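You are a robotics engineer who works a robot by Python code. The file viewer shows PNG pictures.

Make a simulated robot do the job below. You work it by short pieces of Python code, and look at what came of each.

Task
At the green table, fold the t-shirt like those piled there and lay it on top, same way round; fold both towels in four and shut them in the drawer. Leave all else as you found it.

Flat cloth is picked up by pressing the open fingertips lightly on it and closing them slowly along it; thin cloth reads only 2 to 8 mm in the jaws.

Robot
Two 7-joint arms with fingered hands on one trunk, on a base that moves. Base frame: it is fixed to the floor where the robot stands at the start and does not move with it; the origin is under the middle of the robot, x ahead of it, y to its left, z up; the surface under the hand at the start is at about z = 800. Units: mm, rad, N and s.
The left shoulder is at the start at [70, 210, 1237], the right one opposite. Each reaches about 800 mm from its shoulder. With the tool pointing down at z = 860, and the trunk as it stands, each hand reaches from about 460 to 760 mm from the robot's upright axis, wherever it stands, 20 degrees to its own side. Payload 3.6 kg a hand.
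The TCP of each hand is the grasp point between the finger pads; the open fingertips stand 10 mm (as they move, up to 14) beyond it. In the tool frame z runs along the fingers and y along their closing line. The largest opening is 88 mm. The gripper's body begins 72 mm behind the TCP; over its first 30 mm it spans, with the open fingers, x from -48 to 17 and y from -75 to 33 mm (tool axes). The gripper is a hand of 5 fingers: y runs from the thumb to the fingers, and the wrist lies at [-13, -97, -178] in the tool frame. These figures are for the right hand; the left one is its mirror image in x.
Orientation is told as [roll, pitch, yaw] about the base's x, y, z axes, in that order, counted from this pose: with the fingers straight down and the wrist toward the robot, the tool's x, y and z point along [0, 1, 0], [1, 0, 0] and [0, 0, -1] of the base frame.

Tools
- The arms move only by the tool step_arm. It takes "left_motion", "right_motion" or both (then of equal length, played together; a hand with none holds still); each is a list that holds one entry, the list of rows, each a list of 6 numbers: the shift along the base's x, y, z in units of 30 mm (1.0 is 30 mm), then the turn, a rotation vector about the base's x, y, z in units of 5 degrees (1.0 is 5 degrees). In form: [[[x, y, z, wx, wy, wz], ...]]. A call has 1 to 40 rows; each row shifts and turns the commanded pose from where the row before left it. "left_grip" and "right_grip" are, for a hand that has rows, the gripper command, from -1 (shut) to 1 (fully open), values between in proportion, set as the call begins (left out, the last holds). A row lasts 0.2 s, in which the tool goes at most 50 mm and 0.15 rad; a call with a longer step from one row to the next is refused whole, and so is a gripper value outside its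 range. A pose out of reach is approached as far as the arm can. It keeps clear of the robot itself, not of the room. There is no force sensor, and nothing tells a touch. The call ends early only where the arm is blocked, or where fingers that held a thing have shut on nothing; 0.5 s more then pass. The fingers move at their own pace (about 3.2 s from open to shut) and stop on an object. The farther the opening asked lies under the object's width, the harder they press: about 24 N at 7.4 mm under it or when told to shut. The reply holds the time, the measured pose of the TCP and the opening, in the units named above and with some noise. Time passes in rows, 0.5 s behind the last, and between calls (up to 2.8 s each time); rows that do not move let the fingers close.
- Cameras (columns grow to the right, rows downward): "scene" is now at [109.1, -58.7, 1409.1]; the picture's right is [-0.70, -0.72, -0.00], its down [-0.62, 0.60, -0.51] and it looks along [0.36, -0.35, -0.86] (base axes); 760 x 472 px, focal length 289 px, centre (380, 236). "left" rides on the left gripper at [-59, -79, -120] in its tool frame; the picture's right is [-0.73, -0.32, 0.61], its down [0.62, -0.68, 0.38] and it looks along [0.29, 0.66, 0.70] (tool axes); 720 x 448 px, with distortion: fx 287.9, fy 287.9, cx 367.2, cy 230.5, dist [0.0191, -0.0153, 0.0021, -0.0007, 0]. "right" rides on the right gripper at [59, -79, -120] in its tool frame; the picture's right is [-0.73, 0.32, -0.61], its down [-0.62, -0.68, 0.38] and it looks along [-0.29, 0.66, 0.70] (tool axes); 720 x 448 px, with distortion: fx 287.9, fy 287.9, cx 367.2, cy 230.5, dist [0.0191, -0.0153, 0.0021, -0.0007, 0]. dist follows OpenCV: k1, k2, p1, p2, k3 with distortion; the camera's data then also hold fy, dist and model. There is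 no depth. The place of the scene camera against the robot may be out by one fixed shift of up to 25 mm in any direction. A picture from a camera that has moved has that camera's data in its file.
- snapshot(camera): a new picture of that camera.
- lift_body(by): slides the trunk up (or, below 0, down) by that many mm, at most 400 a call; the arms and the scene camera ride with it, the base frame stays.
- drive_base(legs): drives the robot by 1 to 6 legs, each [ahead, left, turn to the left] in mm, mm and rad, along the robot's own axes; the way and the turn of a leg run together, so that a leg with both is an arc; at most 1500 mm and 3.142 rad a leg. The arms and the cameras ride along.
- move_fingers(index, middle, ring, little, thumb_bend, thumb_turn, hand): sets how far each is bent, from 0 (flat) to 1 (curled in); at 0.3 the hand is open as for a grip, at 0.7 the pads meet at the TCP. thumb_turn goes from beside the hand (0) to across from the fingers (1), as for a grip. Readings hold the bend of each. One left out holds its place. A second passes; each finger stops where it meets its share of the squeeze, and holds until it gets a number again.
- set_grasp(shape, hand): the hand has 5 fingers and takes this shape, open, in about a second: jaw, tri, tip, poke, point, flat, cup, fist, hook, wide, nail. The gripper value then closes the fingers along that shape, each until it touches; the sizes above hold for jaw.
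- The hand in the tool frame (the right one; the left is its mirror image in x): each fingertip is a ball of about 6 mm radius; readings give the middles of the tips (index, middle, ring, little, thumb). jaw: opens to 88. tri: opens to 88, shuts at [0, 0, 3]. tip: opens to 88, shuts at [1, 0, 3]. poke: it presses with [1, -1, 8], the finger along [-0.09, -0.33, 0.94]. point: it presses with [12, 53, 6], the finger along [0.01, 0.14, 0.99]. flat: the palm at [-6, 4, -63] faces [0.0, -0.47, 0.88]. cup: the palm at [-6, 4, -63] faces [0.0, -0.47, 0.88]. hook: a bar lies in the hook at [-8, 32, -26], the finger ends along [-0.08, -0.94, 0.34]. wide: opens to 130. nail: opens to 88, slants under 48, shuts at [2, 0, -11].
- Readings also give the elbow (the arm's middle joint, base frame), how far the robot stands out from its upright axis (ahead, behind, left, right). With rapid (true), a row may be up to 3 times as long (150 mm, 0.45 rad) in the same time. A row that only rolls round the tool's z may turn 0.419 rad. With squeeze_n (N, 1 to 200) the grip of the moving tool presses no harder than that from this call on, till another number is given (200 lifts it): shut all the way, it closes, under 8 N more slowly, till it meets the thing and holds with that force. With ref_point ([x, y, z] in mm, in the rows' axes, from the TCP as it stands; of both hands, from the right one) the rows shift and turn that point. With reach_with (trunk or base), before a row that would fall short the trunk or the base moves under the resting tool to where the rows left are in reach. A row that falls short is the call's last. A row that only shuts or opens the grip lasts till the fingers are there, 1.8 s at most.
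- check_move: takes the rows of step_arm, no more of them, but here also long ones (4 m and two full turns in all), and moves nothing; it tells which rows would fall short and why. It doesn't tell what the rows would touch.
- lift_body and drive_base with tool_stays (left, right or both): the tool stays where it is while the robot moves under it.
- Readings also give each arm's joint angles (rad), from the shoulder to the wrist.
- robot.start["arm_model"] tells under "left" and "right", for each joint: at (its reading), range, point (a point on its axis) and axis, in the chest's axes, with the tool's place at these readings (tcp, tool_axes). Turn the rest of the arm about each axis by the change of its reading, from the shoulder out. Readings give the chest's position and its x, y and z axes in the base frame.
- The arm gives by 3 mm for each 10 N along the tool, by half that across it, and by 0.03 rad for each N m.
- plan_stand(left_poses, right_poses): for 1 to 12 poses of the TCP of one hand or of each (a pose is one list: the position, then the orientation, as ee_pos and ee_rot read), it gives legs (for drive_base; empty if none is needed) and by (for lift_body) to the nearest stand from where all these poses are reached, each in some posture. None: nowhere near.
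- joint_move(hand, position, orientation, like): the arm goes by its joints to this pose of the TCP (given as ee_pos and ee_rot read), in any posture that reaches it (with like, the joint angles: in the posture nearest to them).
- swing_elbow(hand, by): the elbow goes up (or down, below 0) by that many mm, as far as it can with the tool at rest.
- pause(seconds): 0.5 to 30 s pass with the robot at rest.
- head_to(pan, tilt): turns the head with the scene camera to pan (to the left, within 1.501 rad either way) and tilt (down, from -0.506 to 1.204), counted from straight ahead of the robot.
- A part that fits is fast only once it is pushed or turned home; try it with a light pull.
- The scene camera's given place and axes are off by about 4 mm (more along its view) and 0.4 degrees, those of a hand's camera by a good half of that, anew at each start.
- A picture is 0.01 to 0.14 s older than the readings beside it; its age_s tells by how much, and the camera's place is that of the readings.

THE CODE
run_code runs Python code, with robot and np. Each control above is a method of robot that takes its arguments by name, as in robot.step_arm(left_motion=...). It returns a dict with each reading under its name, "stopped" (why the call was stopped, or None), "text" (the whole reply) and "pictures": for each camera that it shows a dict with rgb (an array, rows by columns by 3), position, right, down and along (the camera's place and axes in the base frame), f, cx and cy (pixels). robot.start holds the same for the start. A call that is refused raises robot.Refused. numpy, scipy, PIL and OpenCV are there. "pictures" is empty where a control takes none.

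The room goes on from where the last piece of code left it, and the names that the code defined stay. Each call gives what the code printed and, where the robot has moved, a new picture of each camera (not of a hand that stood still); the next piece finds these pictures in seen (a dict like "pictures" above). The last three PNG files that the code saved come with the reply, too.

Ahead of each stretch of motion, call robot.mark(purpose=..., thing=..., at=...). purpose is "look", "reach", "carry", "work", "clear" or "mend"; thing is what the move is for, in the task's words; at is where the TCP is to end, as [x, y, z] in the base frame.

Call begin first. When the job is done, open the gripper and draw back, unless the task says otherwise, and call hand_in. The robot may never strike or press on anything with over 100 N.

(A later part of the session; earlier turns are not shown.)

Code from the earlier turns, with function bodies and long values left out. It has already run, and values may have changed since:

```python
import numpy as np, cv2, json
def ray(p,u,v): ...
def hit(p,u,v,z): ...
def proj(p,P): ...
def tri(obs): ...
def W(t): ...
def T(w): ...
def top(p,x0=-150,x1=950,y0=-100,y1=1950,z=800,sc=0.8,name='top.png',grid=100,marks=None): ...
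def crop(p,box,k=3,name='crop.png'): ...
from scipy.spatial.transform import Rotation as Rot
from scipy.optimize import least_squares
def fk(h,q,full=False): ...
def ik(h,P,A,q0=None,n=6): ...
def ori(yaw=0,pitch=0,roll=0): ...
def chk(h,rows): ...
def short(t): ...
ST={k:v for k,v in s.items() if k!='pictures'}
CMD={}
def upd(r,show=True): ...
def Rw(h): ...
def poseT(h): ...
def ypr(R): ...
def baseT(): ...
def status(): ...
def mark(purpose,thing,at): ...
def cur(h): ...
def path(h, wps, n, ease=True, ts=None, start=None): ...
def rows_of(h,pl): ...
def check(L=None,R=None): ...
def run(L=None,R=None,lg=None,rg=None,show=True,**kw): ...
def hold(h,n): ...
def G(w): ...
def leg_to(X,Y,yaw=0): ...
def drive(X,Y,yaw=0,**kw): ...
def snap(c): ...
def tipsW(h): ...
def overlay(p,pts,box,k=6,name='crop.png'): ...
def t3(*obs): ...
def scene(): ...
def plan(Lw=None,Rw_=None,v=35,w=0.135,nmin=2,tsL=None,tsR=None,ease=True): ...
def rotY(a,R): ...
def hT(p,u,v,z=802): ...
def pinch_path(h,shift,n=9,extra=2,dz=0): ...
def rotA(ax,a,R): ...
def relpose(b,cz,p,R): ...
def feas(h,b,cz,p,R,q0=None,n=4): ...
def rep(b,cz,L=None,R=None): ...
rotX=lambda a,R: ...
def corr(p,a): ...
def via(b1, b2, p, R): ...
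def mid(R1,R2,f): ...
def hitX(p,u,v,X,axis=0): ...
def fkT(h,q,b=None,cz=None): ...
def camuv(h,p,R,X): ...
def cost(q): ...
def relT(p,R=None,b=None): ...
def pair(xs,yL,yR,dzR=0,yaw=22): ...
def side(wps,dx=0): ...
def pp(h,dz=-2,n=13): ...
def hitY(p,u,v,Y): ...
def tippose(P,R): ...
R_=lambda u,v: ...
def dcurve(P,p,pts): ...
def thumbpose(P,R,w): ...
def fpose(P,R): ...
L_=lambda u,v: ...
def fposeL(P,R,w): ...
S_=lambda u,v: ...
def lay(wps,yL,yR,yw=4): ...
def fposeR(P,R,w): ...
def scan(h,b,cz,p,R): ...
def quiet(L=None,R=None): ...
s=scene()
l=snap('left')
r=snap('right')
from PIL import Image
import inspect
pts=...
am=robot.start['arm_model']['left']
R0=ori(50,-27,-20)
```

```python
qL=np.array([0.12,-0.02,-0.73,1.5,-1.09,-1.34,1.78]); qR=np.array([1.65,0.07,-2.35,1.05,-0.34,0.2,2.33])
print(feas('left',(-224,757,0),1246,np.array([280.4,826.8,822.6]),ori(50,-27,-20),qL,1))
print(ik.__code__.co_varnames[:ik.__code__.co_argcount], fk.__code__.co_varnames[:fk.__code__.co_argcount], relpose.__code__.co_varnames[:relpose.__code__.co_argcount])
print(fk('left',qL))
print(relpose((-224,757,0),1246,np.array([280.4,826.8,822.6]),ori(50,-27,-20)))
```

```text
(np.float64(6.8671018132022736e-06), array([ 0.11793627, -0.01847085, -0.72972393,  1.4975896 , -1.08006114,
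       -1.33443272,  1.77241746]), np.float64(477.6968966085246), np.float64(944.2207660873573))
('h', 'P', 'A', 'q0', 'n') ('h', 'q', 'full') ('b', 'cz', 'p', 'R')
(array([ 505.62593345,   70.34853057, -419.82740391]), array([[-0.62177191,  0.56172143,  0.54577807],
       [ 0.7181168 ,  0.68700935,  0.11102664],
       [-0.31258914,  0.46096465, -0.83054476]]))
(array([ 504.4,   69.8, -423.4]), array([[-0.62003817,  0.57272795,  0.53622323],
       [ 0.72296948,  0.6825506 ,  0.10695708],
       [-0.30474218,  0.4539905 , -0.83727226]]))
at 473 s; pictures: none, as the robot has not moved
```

```python
rng_=np.array(am['range'])
def ikm(h,b,cz,p,R,q0,m=0.05):
    P,A=relpose(b,cz,p,R)
    rg=np.array(robot.start['arm_model'][h]['range'])
    lo,hi=rg[:,0]+m,rg[:,1]-m
    def res(q):
        P_,A_=fk(h,q)[:2]
        return np.r_[(P_-P), 200*Rot.from_matrix(A_@A.T).as_rotvec(), 0.3*(q-q0)]
    s_=least_squares(res,np.clip(q0,lo+1e-3,hi-1e-3),bounds=(lo,hi))
    return np.linalg.norm(s_.fun[:6]),s_.x
for b in [(-224,757,0),(-224,690,0),(-224,630,0),(-224,700,15),(-150,630,0),(-150,690,20)]:
    print(b,'R:',np.round(ikm('right',b,1246,np.array([410,815,939.]),ori(55,-10,0),qR)[0],1))
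    for yw in (60,70,80,90):
        out=[]
        for pt,ro in [(-20,-20),(-30,-20),(-38,-20),(-30,-35),(-20,-35),(-30,0)]:
            R=ori(yw,pt,ro); p=thumbpose(np.array([295,825,807.]),R,56)
            p=p[0] if isinstance(p,tuple) else p
            e,q=ikm('left',b,1246,p,R,qL)
            out.append('%d/%d:%4.1f'%(pt,ro,e))
        print('  ',yw,' '.join(out))
```

```text
(-224, 757, 0) R: 0.0
   60 -20/-20: 0.0 -30/-20: 0.0 -38/-20: 0.0 -30/-35: 0.0 -20/-35: 0.0 -30/0:21.9
   70 -20/-20: 0.0 -30/-20: 0.0 -38/-20: 6.4 -30/-35: 0.0 -20/-35: 0.0 -30/0:49.3
   80 -20/-20:19.9 -30/-20:28.3 -38/-20:35.9 -30/-35: 0.0 -20/-35: 0.0 -30/0:76.9
   90 -20/-20:46.7 -30/-20:57.1 -38/-20:65.7 -30/-35:25.2 -20/-35:14.7 -30/0:104.5
(-224, 690, 0) R: 0.0
   60 -20/-20: 0.0 -30/-20: 0.0 -38/-20: 0.0 -30/-35: 0.0 -20/-35: 0.0 -30/0: 0.0
   70 -20/-20: 0.0 -30/-20: 0.0 -38/-20: 0.0 -30/-35: 0.0 -20/-35: 0.0 -30/0:21.5
   80 -20/-20: 0.0 -30/-20: 0.3 -38/-20: 7.1 -30/-35: 0.0 -20/-35: 0.0 -30/0:49.2
   90 -20/-20:20.8 -30/-20:29.3 -38/-20:37.0 -30/-35: 0.0 -20/-35: 0.0 -30/0:76.9
(-224, 630, 0) R: 0.0
   60 -20/-20: 0.0 -30/-20: 0.0 -38/-20: 0.0 -30/-35: 0.0 -20/-35: 0.0 -30/0: 0.0
   70 -20/-20: 0.0 -30/-20: 0.0 -38/-20: 0.0 -30/-35: 0.0 -20/-35: 0.0 -30/0: 0.0
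   80 -20/-20: 0.0 -30/-20: 0.0 -38/-20: 0.0 -30/-35: 0.0 -20/-35: 0.0 -30/0:23.1
   90 -20/-20: 0.0 -30/-20: 3.5 -38/-20:10.6 -30/-35: 0.0 -20/-35: 0.0 -30/0:50.6
(-224, 700, 15) R: 0.1
   60 -20/-20: 0.0 -30/-20: 0.0 -38/-20: 0.0 -30/-35: 0.0 -20/-35: 0.0 -30/0:14.8
   70 -20/-20: 0.0 -30/-20: 0.0 -38/-20: 0.0 -30/-35: 0.0 -20/-35: 0.0 -30/0:41.6
   80 -20/-20:10.9 -30/-20:19.6 -38/-20:27.6 -30/-35: 0.0 -20/-35: 0.0 -30/0:68.6
   90 -20/-20:37.2 -30/-20:47.8 -38/-20:56.5 -30/-35:16.1 -20/-35: 5.1 -30/0:95.7
(-150, 630, 0) R: 5.4
   60 -20/-20: 0.0 -30/-20: 0.0 -38/-20: 0.0 -30/-35: 0.0 -20/-35: 0.0 -30/0: 0.0
   70 -20/-20: 0.0 -30/-20: 0.0 -38/-20: 0.0 -30/-35: 0.0 -20/-35: 0.0 -30/0: 0.0
   80 -20/-20: 0.0 -30/-20: 0.0 -38/-20: 0.0 -30/-35: 0.0 -20/-35: 0.0 -30/0:25.2
   90 -20/-20: 0.0 -30/-20: 4.2 -38/-20:10.3 -30/-35: 0.0 -20/-35: 0.0 -30/0:53.2
(-150, 690, 20) R: 0.0
   60 -20/-20: 0.0 -30/-20: 0.0 -38/-20: 0.0 -30/-35: 0.0 -20/-35: 0.0 -30/0: 7.1
   70 -20/-20: 0.0 -30/-20: 0.0 -38/-20: 0.0 -30/-35: 0.0 -20/-35: 0.0 -30/0:33.7
   80 -20/-20: 4.0 -30/-20:10.3 -38/-20:16.8 -30/-35: 0.0 -20/-35: 0.0 -30/0:60.6
   90 -20/-20:29.8 -30/-20:38.3 -38/-20:45.7 -30/-35: 5.3 -20/-35: 0.0 -30/0:87.7
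at 473 s; pictures: none, as the robot has not moved
```

```python
print(thumbpose(np.array([266,808,808.6]),ori(50,-27,-20),40))
for yw,pt,ro in [(80,-30,-38),(75,-30,-35),(72,-30,-35),(70,-28,-35),(75,-25,-40)]:
    R=ori(yw,pt,ro)
    w1=thumbpose(np.array([286,800,807.5]),R,64); w2=thumbpose(np.array([294,832,807.5]),R,64); w3=thumbpose(np.array([286,838,826]),R,64)
    f_=lambda w: w if isinstance(w,tuple) else (w,R)
    Lp,Rp=plan([f_(w1),f_(w2),f_(w3)],None,v=12,w=0.08)
    e,q=ikm('left',(-224,757,0),1246,f_(w2)[0],R,qL)
    print((yw,pt,ro),quiet(Lp,None),q.round(2), feas('left',(-224,757,0),1246,f_(w2)[0],R,q,1)[2:])
```

```text
(array([279.56862109, 825.76671958, 823.14256501]), array([[-0.62003817,  0.57272795,  0.53622323],
       [ 0.72296948,  0.6825506 ,  0.10695708],
       [-0.30474218,  0.4539905 , -0.83727226]]))
(80, -30, -38) ok [ 0.13 -0.24 -0.47  1.23 -1.5  -1.36  2.22] (np.float64(522.2028622533678), np.float64(956.8513130113595))
(75, -30, -35) ok [ 0.14 -0.18 -0.54  1.28 -1.39 -1.36  2.14] (np.float64(514.2740025256616), np.float64(952.6936642339988))
(72, -30, -35) ok [ 0.14 -0.11 -0.6   1.32 -1.32 -1.36  2.13] (np.float64(508.40591575805695), np.float64(949.4872062948498))
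(70, -28, -35) ok [ 0.15 -0.06 -0.65  1.36 -1.23 -1.36  2.12] (np.float64(501.1486804002113), np.float64(947.814657536213))
(75, -25, -40) ok [ 0.14 -0.07 -0.63  1.36 -1.25 -1.36  2.23] (np.float64(502.31245629364014), np.float64(947.3340341740944))
at 473 s; pictures: scene
```

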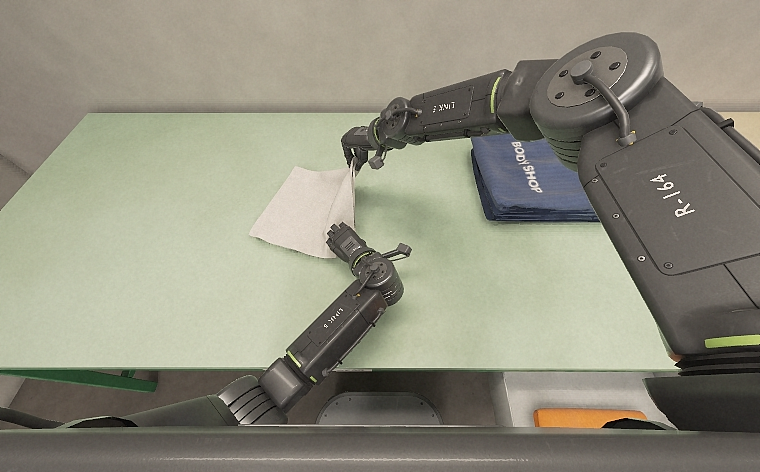

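```python
R0=ori(50,-27,-20); R1=ori(78,-30,-36)
Lw=[thumbpose(np.array([269,803,812.]),mid(R0,R1,0.5),62), thumbpose(np.array([286,799,808.5]),R1,62)]
pr,Rr=cur('right')
Rw_=[(pr+np.array([-1,0,5.]),Rr),(pr+np.array([-3,0,16.]),Rr)]
Lp,Rp=plan(Lw,Rw_,v=12,w=0.09,nmin=9)
print(len(Lp),quiet(Lp,Rp))
mark('reach','white towel',Lw[-1][0])
run(Lp,Rp,lg=G(62),show=False)
status(); print(T(tipsW('left')).round(0))
l=snap('left'); r=snap('right'); s=scene()
Image.fromarray(l['rgb']).resize((1440,896)).save('l.png')
crop(s,(280,130,440,300),6,'c.png')
crop(r,(0,150,450,448),3,'c2.png')
```

```text
9 row 6, 7 (row 6: the arm would meet the robot's body; short by 2.0 mm and 0.052 rad; the last pose is in reach with the trunk move
["left hand out of reach, approached as far as the arm can: row 6 (row 6: the arm would meet the robot's body; short by 2.0 mm and 0.052 rad)"]
l [281.6 830.8 833.5] [ 65.5 -29.7 -28.5] w 62.4 elb [-101.  910.  949.] q [ 0.11 -0.14 -0.66  1.39 -1.29 -1.41  1.98]
r [408.3 815.8 949.7] [ 55.2 -10.   -0.1] w 0.0 elb [ 150.  546. 1263.] q [ 1.69  0.07 -2.37  1.09 -0.33  0.2   2.35]
base [-2.240e+02  7.569e+02 -1.000e-01] chest z 1246.3 t 474.8
[[300. 857. 850.]
 [290. 866. 846.]
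 [280. 873. 842.]
 [263. 879. 846.]
 [270. 801. 813.]]
at 475 s; pictures: scene, right, left, l.png, c.png, c2.png
```

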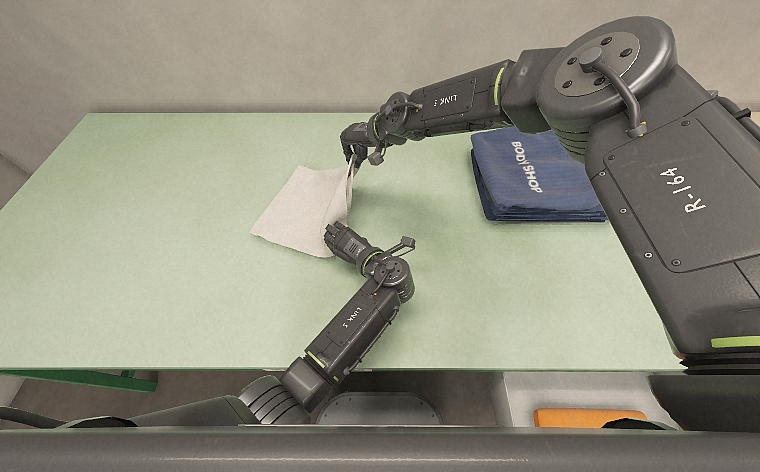

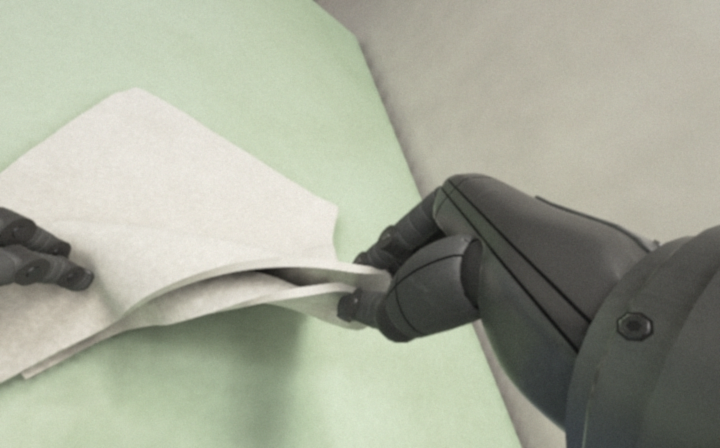

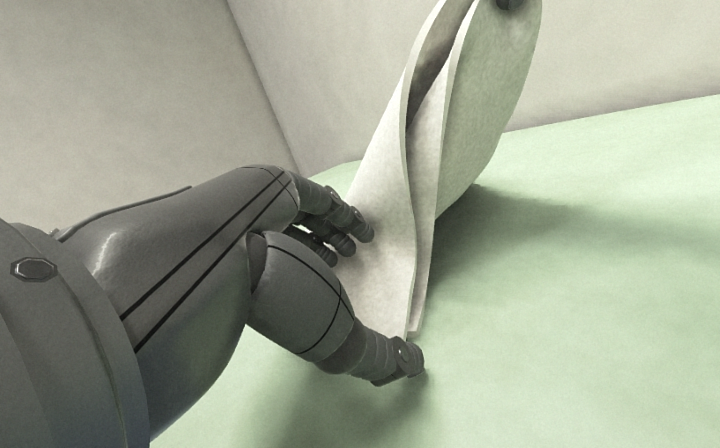

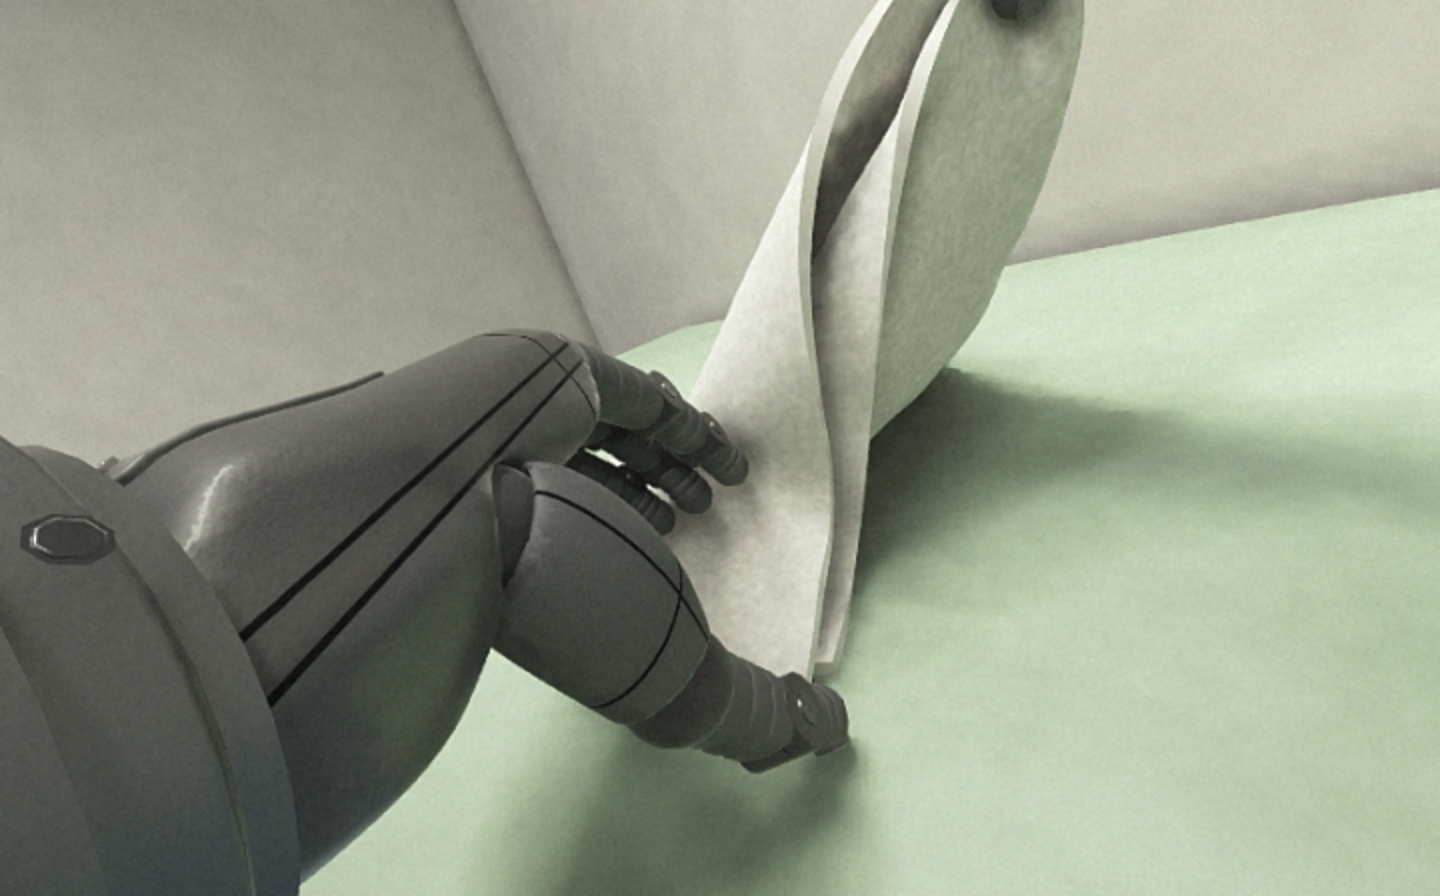

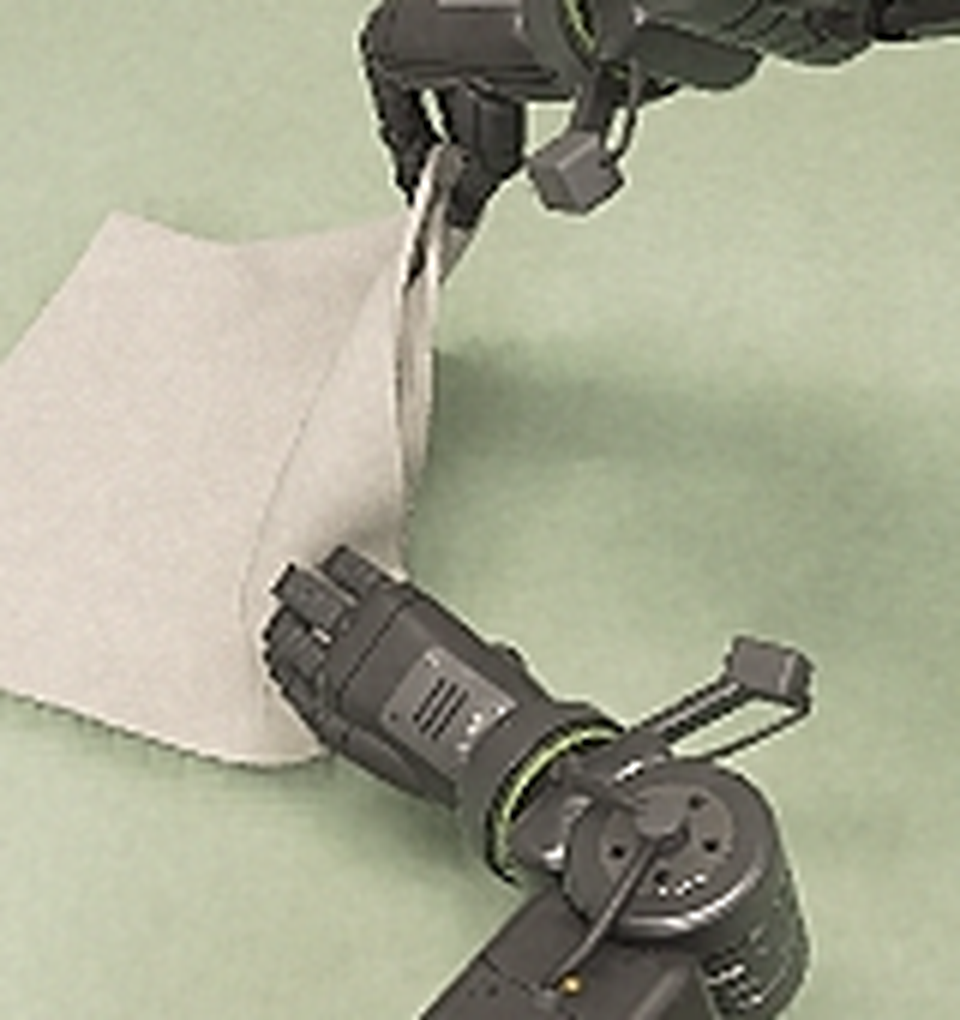

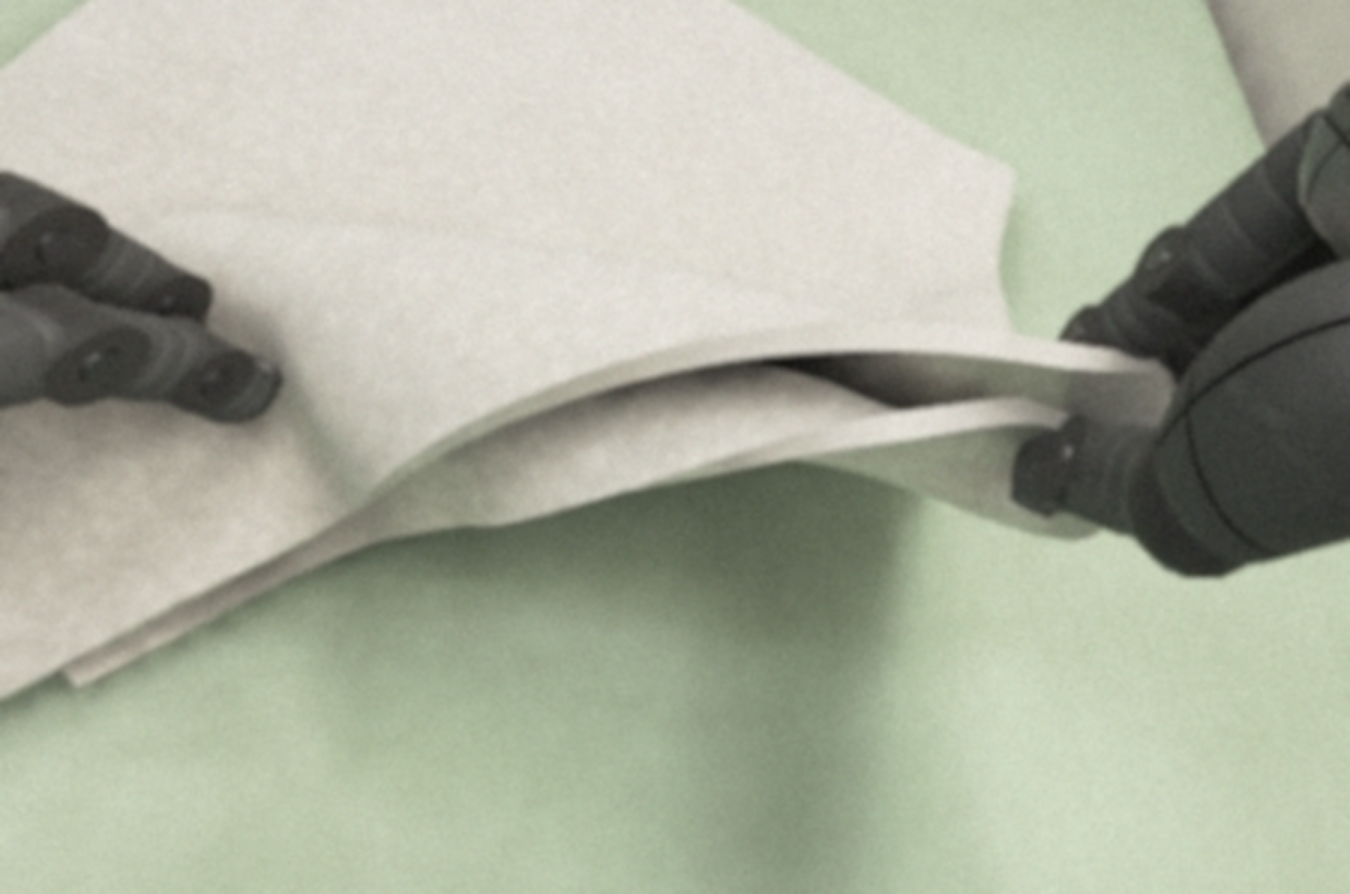

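```python
CMD.clear()
print(T(l['position']).round(0), T(r['position']).round(0))
print('bot corner',hT(l,419,337,z=801), hT(r,25,378.5,z=803), t3((l,419,334),(r,25,378.5)))
# triangulate bottom edge: for left points find best along right curve
def tri_curve(pa,A,pb,B):
    B=np.array(B,float); t=np.linspace(0,len(B)-1,400); Bi=np.c_[np.interp(t,range(len(B)),B[:,0]),np.interp(t,range(len(B)),B[:,1])]
    out=[]
    for u_,v_ in A:
        o1=np.array(pa['position']); d1=ray(pa,u_,v_); d1=d1[1] if isinstance(d1,tuple) else d1
        best=None
        for ub,vb in Bi:
            o2=np.array(pb['position']); d2=ray(pb,ub,vb); d2=d2[1] if isinstance(d2,tuple) else d2
            M=np.c_[d1,-d2]; st=np.linalg.lstsq(M,o2-o1,rcond=None)[0]
            p1=o1+st[0]*d1; p2=o2+st[1]*d2; e=np.linalg.norm(p1-p2)
            if best is None or e<best[0]: best=(e,T((p1+p2)/2))
        out.append(best); print((u_,v_),round(best[0],1),best[1].round(0))
    return out
Bb=[(x/3,150+y/3) for x,y in [(78,688),(200,628),(300,578),(380,542),(450,528),(500,526),(600,500),(700,475),(800,458),(900,438),(1000,422)]]
Ab=[(419.5,335),(423,310),(428,280),(433,250),(436,220),(439,190),(442,150),(447,100),(455,60)]
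_=tri_curve(l,Ab,r,Bb)
Bt=[(x/3,150+y/3) for x,y in [(0,698),(100,650),(200,595),(300,535),(370,492),(450,440),(550,400),(650,370),(800,350),(950,352)]]
At=[(408,338),(412,300),(416,260),(415,220),(410,185),(406,150),(407,110),(413,70)]
_=tri_curve(l,At,r,Bt)
crop(l,(330,230,470,400),7,'c.png')
```

```text
[221. 710. 910.] [ 303.  768. 1055.]
[288.4 816.9 802. ] [0.3 0.3]
bot corner [287.64779071 816.0852797  801.        ] [288.25949714 816.90831094 803.        ] [288.42816934 816.89956735 801.98878112]
(419.5, 335) 0.0 [289. 817. 801.]
(423, 310) 0.1 [299. 821. 808.]
(428, 280) 0.0 [315. 829. 817.]
(433, 250) 0.1 [329. 833. 828.]
(436, 220) 0.1 [334. 830. 847.]
(439, 190) 0.0 [338. 825. 864.]
(442, 150) 0.0 [342. 820. 885.]
(447, 100) 0.1 [350. 816. 908.]
(455, 60) 0.0 [360. 814. 925.]
(408, 338) 0.0 [282. 817. 804.]
(412, 300) 0.0 [295. 822. 818.]
(416, 260) 0.0 [316. 836. 828.]
(415, 220) 0.0 [331. 845. 847.]
(410, 185) 0.0 [326. 834. 872.]
(406, 150) 0.0 [326. 829. 892.]
(407, 110) 0.0 [333. 828. 911.]
(413, 70) 0.0 [344. 827. 928.]
at 475 s; pictures: c.png
```

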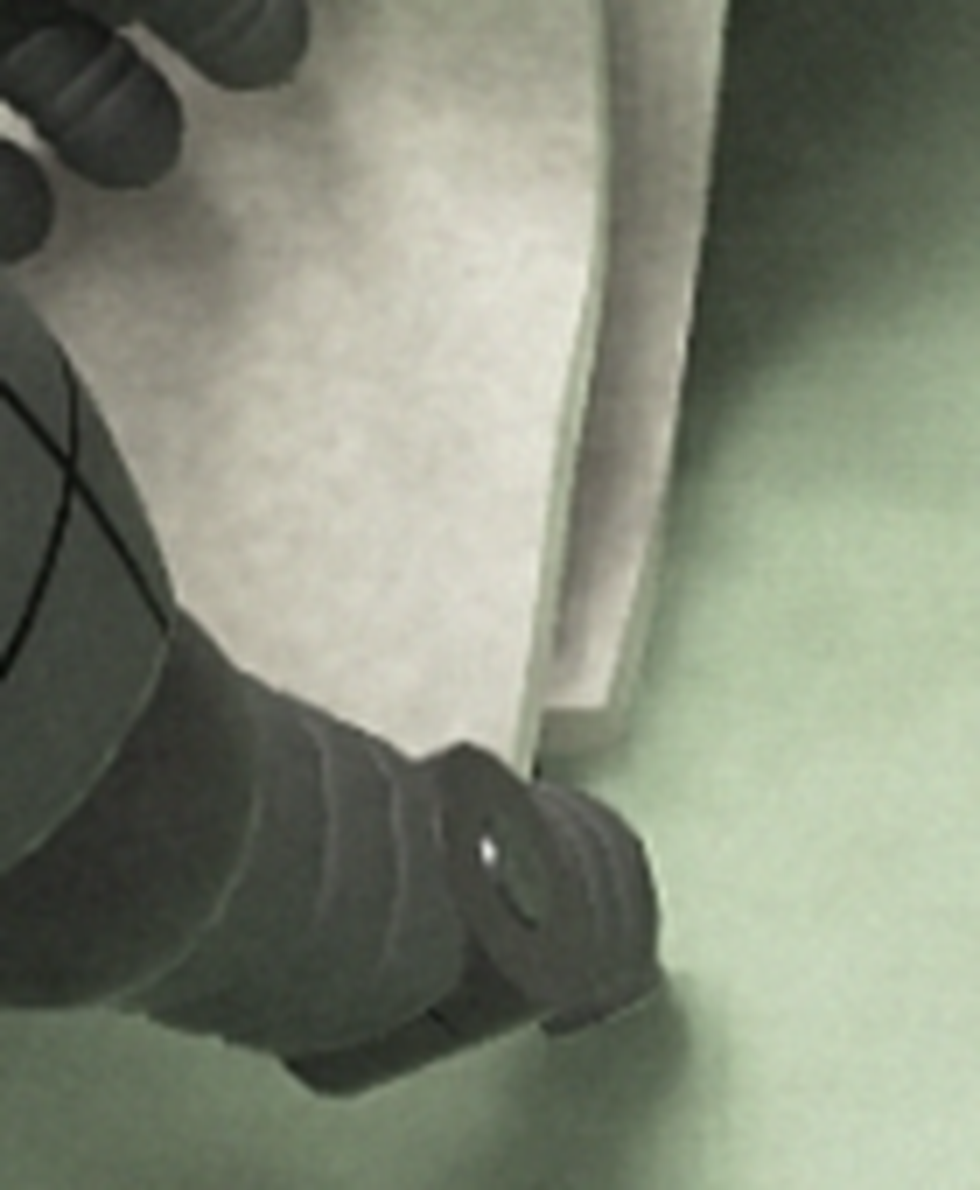

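```python
qL=np.array([0.11,-0.14,-0.66,1.39,-1.29,-1.40,1.98]); qR=np.array([1.69,0.07,-2.37,1.09,-0.33,0.2,2.35])
b=(-224,757,0)
for P in [(300,620,1165),(300,700,1165),(360,660,1165),(260,580,1165)]:
    print(P)
    for yw in (0,20,40):
        out=[]
        for pt,ro in [(-12,0),(-12,-20),(-12,-30),(-12,-40),(-25,-30),(-25,-40)]:
            e,q=ikm('right',b,1246,np.array(P,float),ori(yw,pt,ro),qR,0.1)
            out.append('%d/%d:%4.1f'%(pt,ro,e))
        print('  ',yw,' '.join(out),q.round(2))
for P in [(280,760,1020),(300,800,980),(250,740,980)]:
    print('L',P)
    for yw in (-20,0,20,40):
        out=[]
        for pt,ro in [(-12,-30),(-12,-45),(-12,-60),(-12,-75),(0,-60)]:
            e,q=ikm('left',b,1246,np.array(P,float),ori(yw,pt,ro),qL,0.1)
            out.append('%d/%d:%4.1f'%(pt,ro,e))
        print('  ',yw,' '.join(out),q.round(2))
```

```text
(300, 620, 1165)
   0 -12/0:142.1 -12/-20:182.0 -12/-30:198.0 -12/-40:211.2 -25/-30:215.5 -25/-40:235.1 [ 2.45  0.64 -2.47  1.64 -1.    0.59  2.9 ]
   20 -12/0:85.0 -12/-20:125.4 -12/-30:144.3 -12/-40:162.2 -25/-30:157.8 -25/-40:180.3 [ 2.46  0.85 -2.47  1.87 -1.2   0.37  2.9 ]
   40 -12/0:27.3 -12/-20:69.5 -12/-30:90.5 -12/-40:111.2 -25/-30:99.7 -25/-40:123.6 [ 2.45  0.99 -2.47  2.02 -1.42  0.23  2.9 ]
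(300, 700, 1165)
   0 -12/0: 0.0 -12/-20:192.6 -12/-30:208.4 -12/-40:219.5 -25/-30:227.6 -25/-40:246.0 [ 2.43  0.29 -2.47  1.48 -0.78  0.65  2.9 ]
   20 -12/0:93.2 -12/-20:135.7 -12/-30:154.4 -12/-40:171.4 -25/-30:171.3 -25/-40:193.6 [ 2.46  0.45 -2.47  1.71 -0.89  0.38  2.9 ]
   40 -12/0:36.3 -12/-20:80.7 -12/-30:102.2 -12/-40:123.2 -25/-30:115.9 -25/-40:140.9 [ 2.45  0.59 -2.47  1.87 -1.08  0.18  2.9 ]
(360, 660, 1165)
   0 -12/0:128.2 -12/-20:168.9 -12/-30:183.5 -12/-40:172.8 -25/-30:203.6 -25/-40:221.9 [ 2.28  0.27 -2.47  1.21 -0.86  0.72  2.9 ]
   20 -12/0:71.4 -12/-20:112.7 -12/-30:131.6 -12/-40:149.1 -25/-30:147.5 -25/-40:170.4 [ 2.35  0.49 -2.47  1.56 -0.98  0.35  2.9 ]
   40 -12/0:14.1 -12/-20:58.1 -12/-30:79.9 -12/-40:101.5 -25/-30:92.0 -25/-40:117.3 [ 2.35  0.62 -2.47  1.73 -1.17  0.15  2.9 ]
(260, 580, 1165)
   0 -12/0:148.4 -12/-20:186.6 -12/-30:202.8 -12/-40:216.9 -25/-30:216.1 -25/-40:226.3 [ 2.72  1.96 -2.47  2.41 -2.02  0.76  2.9 ]
   20 -12/0:90.5 -12/-20:128.7 -12/-30:146.8 -12/-40:164.1 -25/-30:154.7 -25/-40:94.4 [ 0.35  0.49 -0.08  2.41 -2.76  1.31  2.9 ]
   40 -12/0:31.9 -12/-20:70.6 -12/-30:89.6 -12/-40:107.5 -25/-30:93.4 -25/-40:44.2 [ 0.41  0.52 -0.19  2.41 -2.76  1.31  2.9 ]
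L (280, 760, 1020)
   -20 -12/-30: 0.0 -12/-45: 0.0 -12/-60: 0.0 -12/-75: 0.0 0/-60: 0.0 [ 0.38  0.13 -0.2   1.76  1.11 -1.31  0.43]
   0 -12/-30: 0.0 -12/-45: 0.0 -12/-60: 0.0 -12/-75: 0.0 0/-60: 0.0 [ 0.33  0.39 -0.47  2.    0.78 -0.93  1.03]
   20 -12/-30: 4.7 -12/-45: 0.0 -12/-60: 0.0 -12/-75: 0.0 0/-60: 0.0 [ 0.31  0.42 -0.66  2.14  0.16 -0.99  1.65]
   40 -12/-30:17.2 -12/-45: 0.0 -12/-60: 0.0 -12/-75: 0.0 0/-60: 0.0 [ 0.16  0.12 -0.63  2.16 -0.36 -1.19  1.74]
L (300, 800, 980)
   -20 -12/-30: 0.0 -12/-45: 0.0 -12/-60: 0.0 -12/-75: 0.0 0/-60: 0.0 [ 0.38  0.16 -0.12  1.6   1.19 -1.31  0.23]
   0 -12/-30: 0.0 -12/-45: 0.0 -12/-60: 0.0 -12/-75: 0.0 0/-60: 0.0 [ 0.21  0.22 -0.21  1.86  0.9  -1.02  0.63]
   20 -12/-30: 0.0 -12/-45: 0.0 -12/-60: 0.0 -12/-75: 0.0 0/-60: 0.0 [ 0.36  0.61 -0.75  2.03  0.19 -0.76  1.8 ]
   40 -12/-30: 0.0 -12/-45: 0.0 -12/-60: 0.0 -12/-75: 0.0 0/-60: 0.0 [ 0.15  0.27 -0.59  2.08 -0.28 -1.03  1.84]
L (250, 740, 980)
   -20 -12/-30: 0.0 -12/-45: 0.0 -12/-60: 0.0 -12/-75: 0.0 0/-60: 0.0 [ 0.23  0.03 -0.17  1.81  1.01 -1.31  0.33]
   0 -12/-30: 0.0 -12/-45: 0.0 -12/-60: 0.0 -12/-75: 0.0 0/-60: 0.0 [ 0.65  0.73 -1.13  2.02  0.41 -0.54  1.77]
   20 -12/-30: 0.0 -12/-45: 0.0 -12/-60: 0.0 -12/-75: 0.0 0/-60: 0.0 [ 0.24  0.44 -0.78  2.14 -0.03 -0.91  1.79]
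   40 -12/-30: 5.1 -12/-45: 0.0 -12/-60: 0.0 -12/-75: 0.0 0/-60: 0.0 [ 0.05  0.13 -0.73  2.13 -0.51 -1.11  1.86]
at 475 s; pictures: none, as the robot has not moved
```

```python
print(robot.start['text'][:3000])
print({k:(v if len(str(v))<200 else '...') for k,v in ST.items()})
```

```text
t: 0.0
left_ee_pos: [405.2, -66.9, 812.8]
left_ee_rot: [0.002, 0.0, 0.0]
left_grip_width: 87.8
left_shape: jaw
left_bend: [0.3, 0.3, 0.3, 0.3, 0.3, 0.97]
left_fingertips: [[-5.6, 48.2, 1.9], [8.7, 50.0, 3.4], [22.8, 49.6, -0.3], [35.4, 49.0, -15.5], [-0.4, -50.3, 1.5]]
left_joint angles: [0.072, -0.103, -0.819, 1.735, -0.48, -1.403, 0.791]
left_elbow: [112.0, 158.0, 936.0]
right_ee_pos: [318.3, -471.1, 826.3]
right_ee_rot: [0.0, 0.0, 0.0]
right_grip_width: 87.8
right_shape: jaw
right_bend: [0.3, 0.3, 0.3, 0.3, 0.3, 0.97]
right_fingertips: [[5.4, 48.8, 1.6], [-9.4, 50.2, 3.4], [-23.3, 49.1, -0.3], [-36.2, 47.1, -16.5], [-0.1, -50.2, 0.6]]
right_joint angles: [-0.859, 0.86, 0.497, 1.934, 0.986, -0.674, -0.033]
right_elbow: [-57.0, -452.0, 1094.0]
trunk travel left (down, up): [-773.0, 167.0]
robot x, y, heading: [-3.3, -2.3, -0.001]
stands out: [470.0, 270.0, 270.0, 540.0]
chest position: [1.0, -2.3, 1236.9]
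chest axes: [[1.0, 0.0, -0.0008], [0.0, 1.0, 0.0019], [0.0008, -0.0019, 1.0]]
head pan, tilt: [-0.77, 1.037]
{'stopped': None, 'text': 'taken', 't': 474.8, 'left_ee_pos': [1027.0, -293.3, 833.5], 'left_ee_rot': [-0.497, -0.518, 0.232], 'left_grip_width': 62.4, 'left_shape': 'jaw', 'left_bend': [0.42, 0.42, 0.42, 0.42, 0.41, 0.99], 'left_fingertips': [[-4.8, 35.4, 3.8], [8.9, 36.9, 3.0], [22.1, 37.4, 1.3], [35.8, 37.2, -11.1], [-0.2, -37.8, 2.5]], 'left_joint angles': [0.112, -0.136, -0.665, 1.388, -1.292, -1.41, 1.984], 'left_elbow': [855.0, 57.0, 949.0], 'right_ee_pos': [1092.9, -402.6, 949.7], 'right_ee_rot': [-0.002, -0.175, 0.052], 'right_grip_width': 0.0, 'right_shape': 'jaw', 'right_bend': [0.69, 0.7, 0.72, 0.72, 0.68, 1.0], 'right_fingertips': [[6.2, 2.6, 4.2], [-10.0, 4.9, 4.3], [-22.6, -1.2, 0.0], [-36.2, 0.0, -9.4], [-0.1, -10.1, 2.9]], 'right_joint angles': [1.691, 0.072, -2.367, 1.089, -0.333, 0.195, 2.346], 'right_elbow': [722.0, -364.0, 1263.0], 'trunk travel left (down, up)': [-782.0, 158.0], 'robot x, y, heading': [658.8, 60.9, -0.913], 'stands out': [680.0, 270.0, 270.0, 290.0], 'chest position': [660.4, 61.3, 1246.3], 'chest axes': [[0.6126, -0.7904, -0.0028], [0.7904, 0.6126, 0.0003], [0.0015, -0.0024, 1.0]], 'head pan, tilt': [-0.002, 1.0], 'arm_model': '...', "left joints allow a turn about the tool's z of": [5.236, 0.0], "right joints allow a turn about the tool's z of": [0.175, -0.524], 'cut short': 'leg 1', 'taken': '', 'left hand out of reach, approached as far as the arm can': "row 6 (row 6: the arm would meet the robot's body; short by 2.0 mm and 0.052 rad)"}
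at 475 s; pictures: none, as the robot has not moved
```

```python
pl,Rl=cur('left'); pr,Rr=cur('right')
for P,o in [((340,700,1015),(20,-12,-30)),((340,700,1015),(20,-12,-15)),((340,700,1015),(20,-12,0)),((340,700,1015),(35,-12,-30)),((340,700,1015),(0,-12,-20)),((360,740,1015),(40,-12,-35)),((320,640,1015),(20,-12,-35)),((320,640,1015),(10,-12,-25))]:
    Lp,Rp=plan(None,[(np.array(P,float),ori(*o))],v=20,w=0.09)
    e1,q1=ikm('right',b,1246,np.array(P,float),ori(*o),qR,0.05)
    e2,q2=ikm('right',b,1246,np.array(P,float),ori(*o),np.array([0.8,0.7,-1.1,1.3,0.5,-0.9,1.0]),0.05)
    print(P,o,len(Rp),quiet(None,Rp),round(e1,1),q1.round(2),round(e2,1),q2.round(2))
print(robot.start['arm_model']['right']['range'])
```

```text
(340, 700, 1015) (20, -12, -30) 13 ok 152.1 [ 2.03  0.32 -2.52  1.47 -0.85  0.25  2.95] 0.0 [ 1.74  0.33 -2.08  1.86  0.59 -1.36  1.38]
(340, 700, 1015) (20, -12, -15) 10 ok 0.0 [ 2.11  0.18 -2.52  1.91  0.66 -0.82  1.89] 0.0 [ 1.2   0.55 -1.39  1.91  0.42 -1.36  0.96]
(340, 700, 1015) (20, -12, 0) 10 ok 0.0 [ 2.09  0.34 -2.52  1.9   0.5  -0.58  2.02] 0.0 [ 1.02  0.62 -1.14  1.9   0.55 -1.18  0.86]
(340, 700, 1015) (35, -12, -30) 10 ok 117.7 [ 2.05  0.36 -2.52  1.57 -1.01  0.15  2.95] 0.0 [ 1.09  0.54 -1.33  1.95  0.26 -1.35  0.64]
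(340, 700, 1015) (0, -12, -20) 16 ok 0.0 [ 2.11 -0.05 -2.52  1.77  1.07 -1.05  1.94] 0.0 [ 1.86  0.21 -2.18  1.77  0.86 -1.36  1.71]
(360, 740, 1015) (40, -12, -35) 10 ok 115.4 [ 2.03  0.19 -2.52  1.44 -1.    0.17  2.95] 0.0 [ 1.14  0.41 -1.39  1.81  0.21 -1.31  0.59]
(320, 640, 1015) (20, -12, -35) 14 ok 162.8 [ 2.07  0.54 -2.52  1.6  -1.05  0.27  2.95] 0.0 [ 1.89  0.39 -2.29  2.03  0.56 -1.36  1.5 ]
(320, 640, 1015) (10, -12, -25) 14 ok 162.8 [ 2.03  0.58 -2.52  1.59 -0.87  0.21  2.95] 0.0 [ 1.85  0.45 -2.19  2.    0.64 -1.36  1.57]
[[-1.15192, 2.96706], [-0.40143, 2.56563], [-2.56563, 2.56563], [0.03491, 2.51327], [-2.86234, 2.86234], [-1.41372, 1.41372], [-3.00197, 3.00197]]
at 475 s; pictures: scene
```

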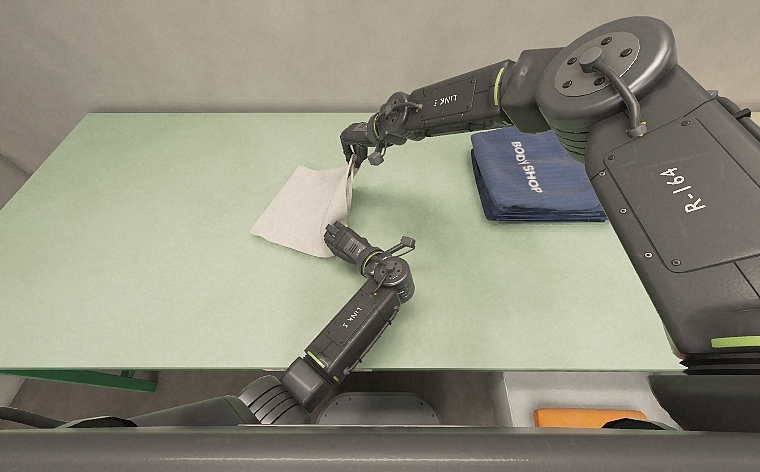

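```python
pl,Rl=cur('left'); pr,Rr=cur('right')
RL2=ori(25,-12,-55); RR2=ori(28,-12,-28)
Lw=[(np.array([238,838,868.]),mid(Rl,RL2,0.3)),(np.array([205,925,900.]),RL2)]
Rw_=[(np.array([398,800,975.]),mid(Rr,RR2,0.3)),(np.array([350,720,1015.]),RR2)]
Lp,Rp=plan(Lw,Rw_,v=15,w=0.08,nmin=14)
q=quiet(Lp,Rp); print(len(Lp),q)
if q=='ok':
    mark('carry','white towel',Rw_[-1][0]+np.array([0,0,150.]))
    run(Lp,Rp,lg=1,show=False)
    status()
    s=scene(); l=snap('left')
    Image.fromarray(s['rgb']).resize((1520,944)).save('s.png')
```

```text
17 row 9, 10, 11, 12, 13, 14, 15, 16 (row 9: joint 5, 7 at its end (1 is at the shoulder); short by 9.0 mm and 0.07 rad; another post
at 475 s; pictures: scene
```

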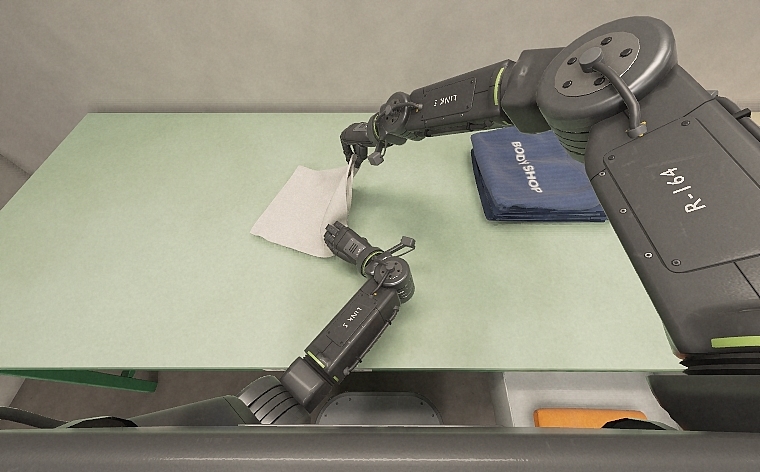

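```python
print('L',quiet(Lp,None)); print('R',quiet(None,Rp))
for P,o in [((340,700,1015),(20,-12,-30)),((340,700,1015),(25,-12,-28)),((350,720,1015),(28,-12,-28)),((350,720,1015),(25,-15,-25)),((330,700,1015),(25,-12,-30))]:
    for v_,w_ in ((20,0.09),(15,0.06)):
        _,Rp_=plan(None,[(np.array(P,float),ori(*o))],v=v_,w=w_)
        print(P,o,len(Rp_),quiet(None,Rp_))
```

```text
L ok
R row 9, 10, 11, 12, 13, 14, 15, 16 (row 9: joint 5, 7 at its end (1 is at the shoulder); short by 9.0 mm and 0.07 rad; another post
(340, 700, 1015) (20, -12, -30) 13 ok
(340, 700, 1015) (20, -12, -30) 19 ok
(340, 700, 1015) (25, -12, -28) 12 ok
(340, 700, 1015) (25, -12, -28) 17 ok
(350, 720, 1015) (28, -12, -28) 11 ok
(350, 720, 1015) (28, -12, -28) 16 ok
(350, 720, 1015) (25, -15, -25) 11 ok
(350, 720, 1015) (25, -15, -25) 16 ok
(330, 700, 1015) (25, -12, -30) 12 ok
(330, 700, 1015) (25, -12, -30) 18 ok
at 475 s; pictures: scene
```

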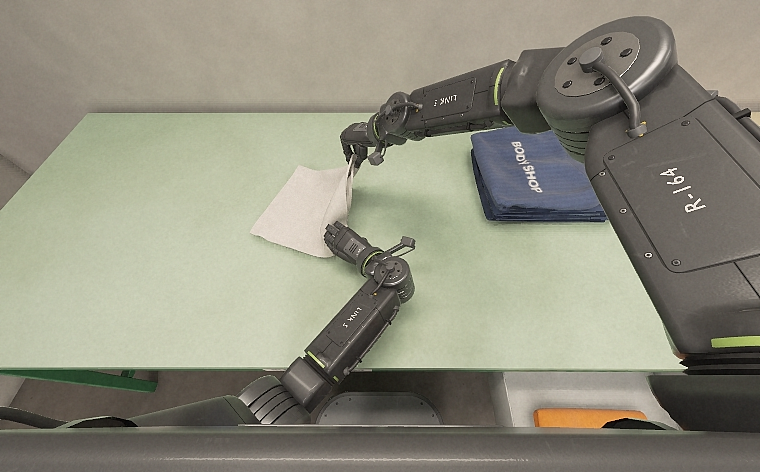

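```python
RR2=ori(25,-12,-28)
Rw_=[(np.array([380,777,975.]),mid(Rr,RR2,0.22)),(np.array([340,705,1015.]),RR2)]
Lw=[(np.array([235,838,868.]),mid(Rl,RL2,0.3)),(np.array([200,920,900.]),RL2)]
Lp,Rp=plan(Lw,Rw_,v=15,w=0.08,nmin=16)
q=quiet(Lp,Rp); print(len(Lp),q)
if q=='ok':
    mark('carry','white towel',Rw_[-1][0]+np.array([0,0,150.]))
    run(Lp,Rp,lg=1,show=False)
    status()
    s=scene(); l=snap('left')
    Image.fromarray(s['rgb']).resize((1520,944)).save('s.png')
```

```text
18 ok
l [200.5 919.6 900.1] [ 25.3 -11.9 -55.1] w 78.8 elb [-199. 1181. 1028.] q [-0.31  0.8  -0.43  2.15 -0.48 -0.42  2.09]
r [ 340.   705.4 1015.2] [ 24.9 -11.8 -27.8] w 0.0 elb [ 130.  508. 1353.] q [ 2.    0.2  -2.37  1.9   0.66 -1.09  1.62]
base [-2.240e+02  7.569e+02 -1.000e-01] chest z 1246.6 t 479.7
at 480 s; pictures: scene, right, left, s.png
```

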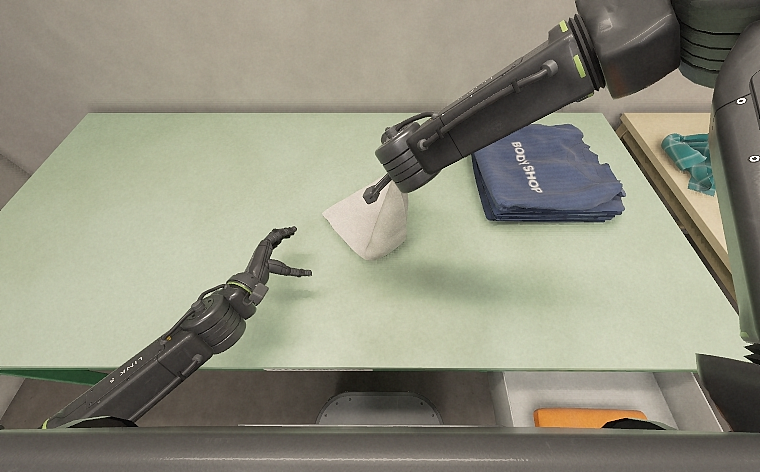

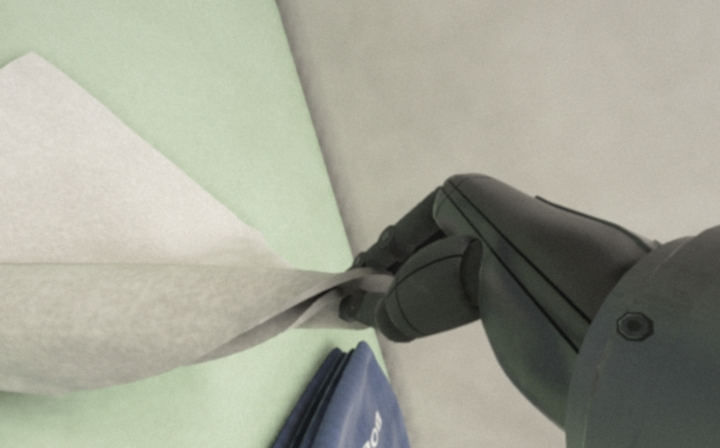

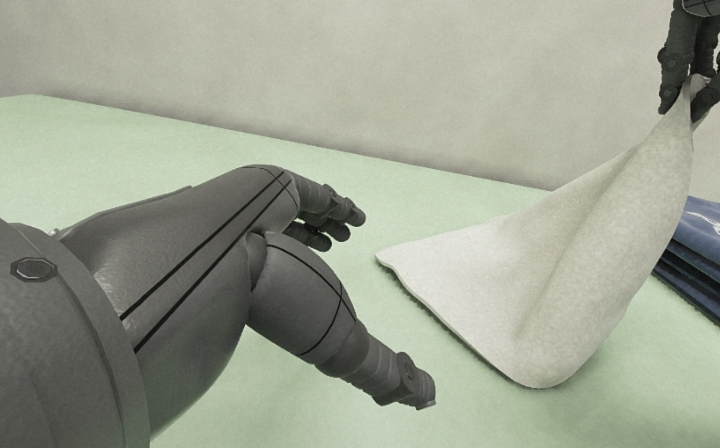

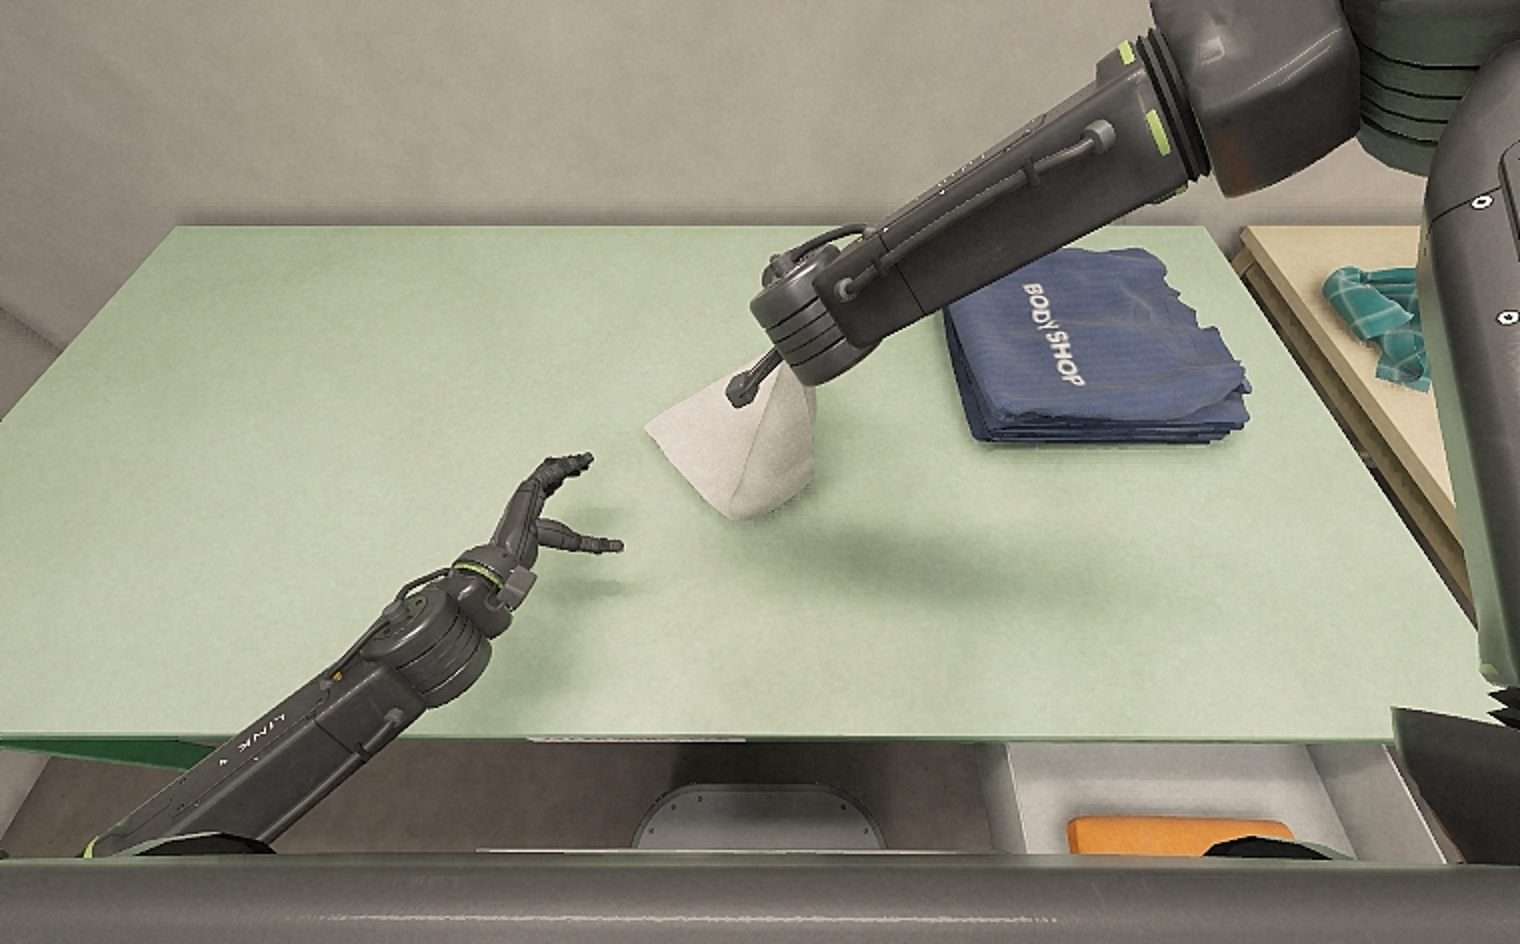

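```python
mark('carry','white towel',np.array([340,705,1168.]))
upd(robot.lift_body(by=153)); CMD.clear()
status()
s=scene(); l=snap('left'); r=snap('right')
Image.fromarray(s['rgb']).resize((1520,944)).save('s.png')
Image.fromarray(l['rgb']).resize((1440,896)).save('l.png')
```

```text
l [ 200.2  919.4 1052. ] [ 25.3 -11.9 -55.1] w 78.8 elb [-198. 1182. 1181.] q [-0.31  0.81 -0.44  2.15 -0.49 -0.42  2.11]
r [ 340.7  704.8 1167.1] [ 24.9 -11.8 -27.9] w 0.0 elb [ 129.  510. 1506.] q [ 2.    0.19 -2.38  1.89  0.66 -1.08  1.62]
base [-2.240e+02  7.569e+02 -1.000e-01] chest z 1399.7 t 482.1
l [ 200.2  919.4 1052. ] [ 25.3 -11.9 -55.1] w 78.8 elb [-198. 1182. 1181.] q [-0.31  0.81 -0.44  2.15 -0.49 -0.42  2.11]
r [ 340.7  704.8 1167.1] [ 24.9 -11.8 -27.9] w 0.0 elb [ 129.  510. 1506.] q [ 2.    0.19 -2.38  1.89  0.66 -1.08  1.62]
base [-2.240e+02  7.569e+02 -1.000e-01] chest z 1399.7 t 482.1
at 482 s; pictures: scene, right, left, s.png, l.png
```

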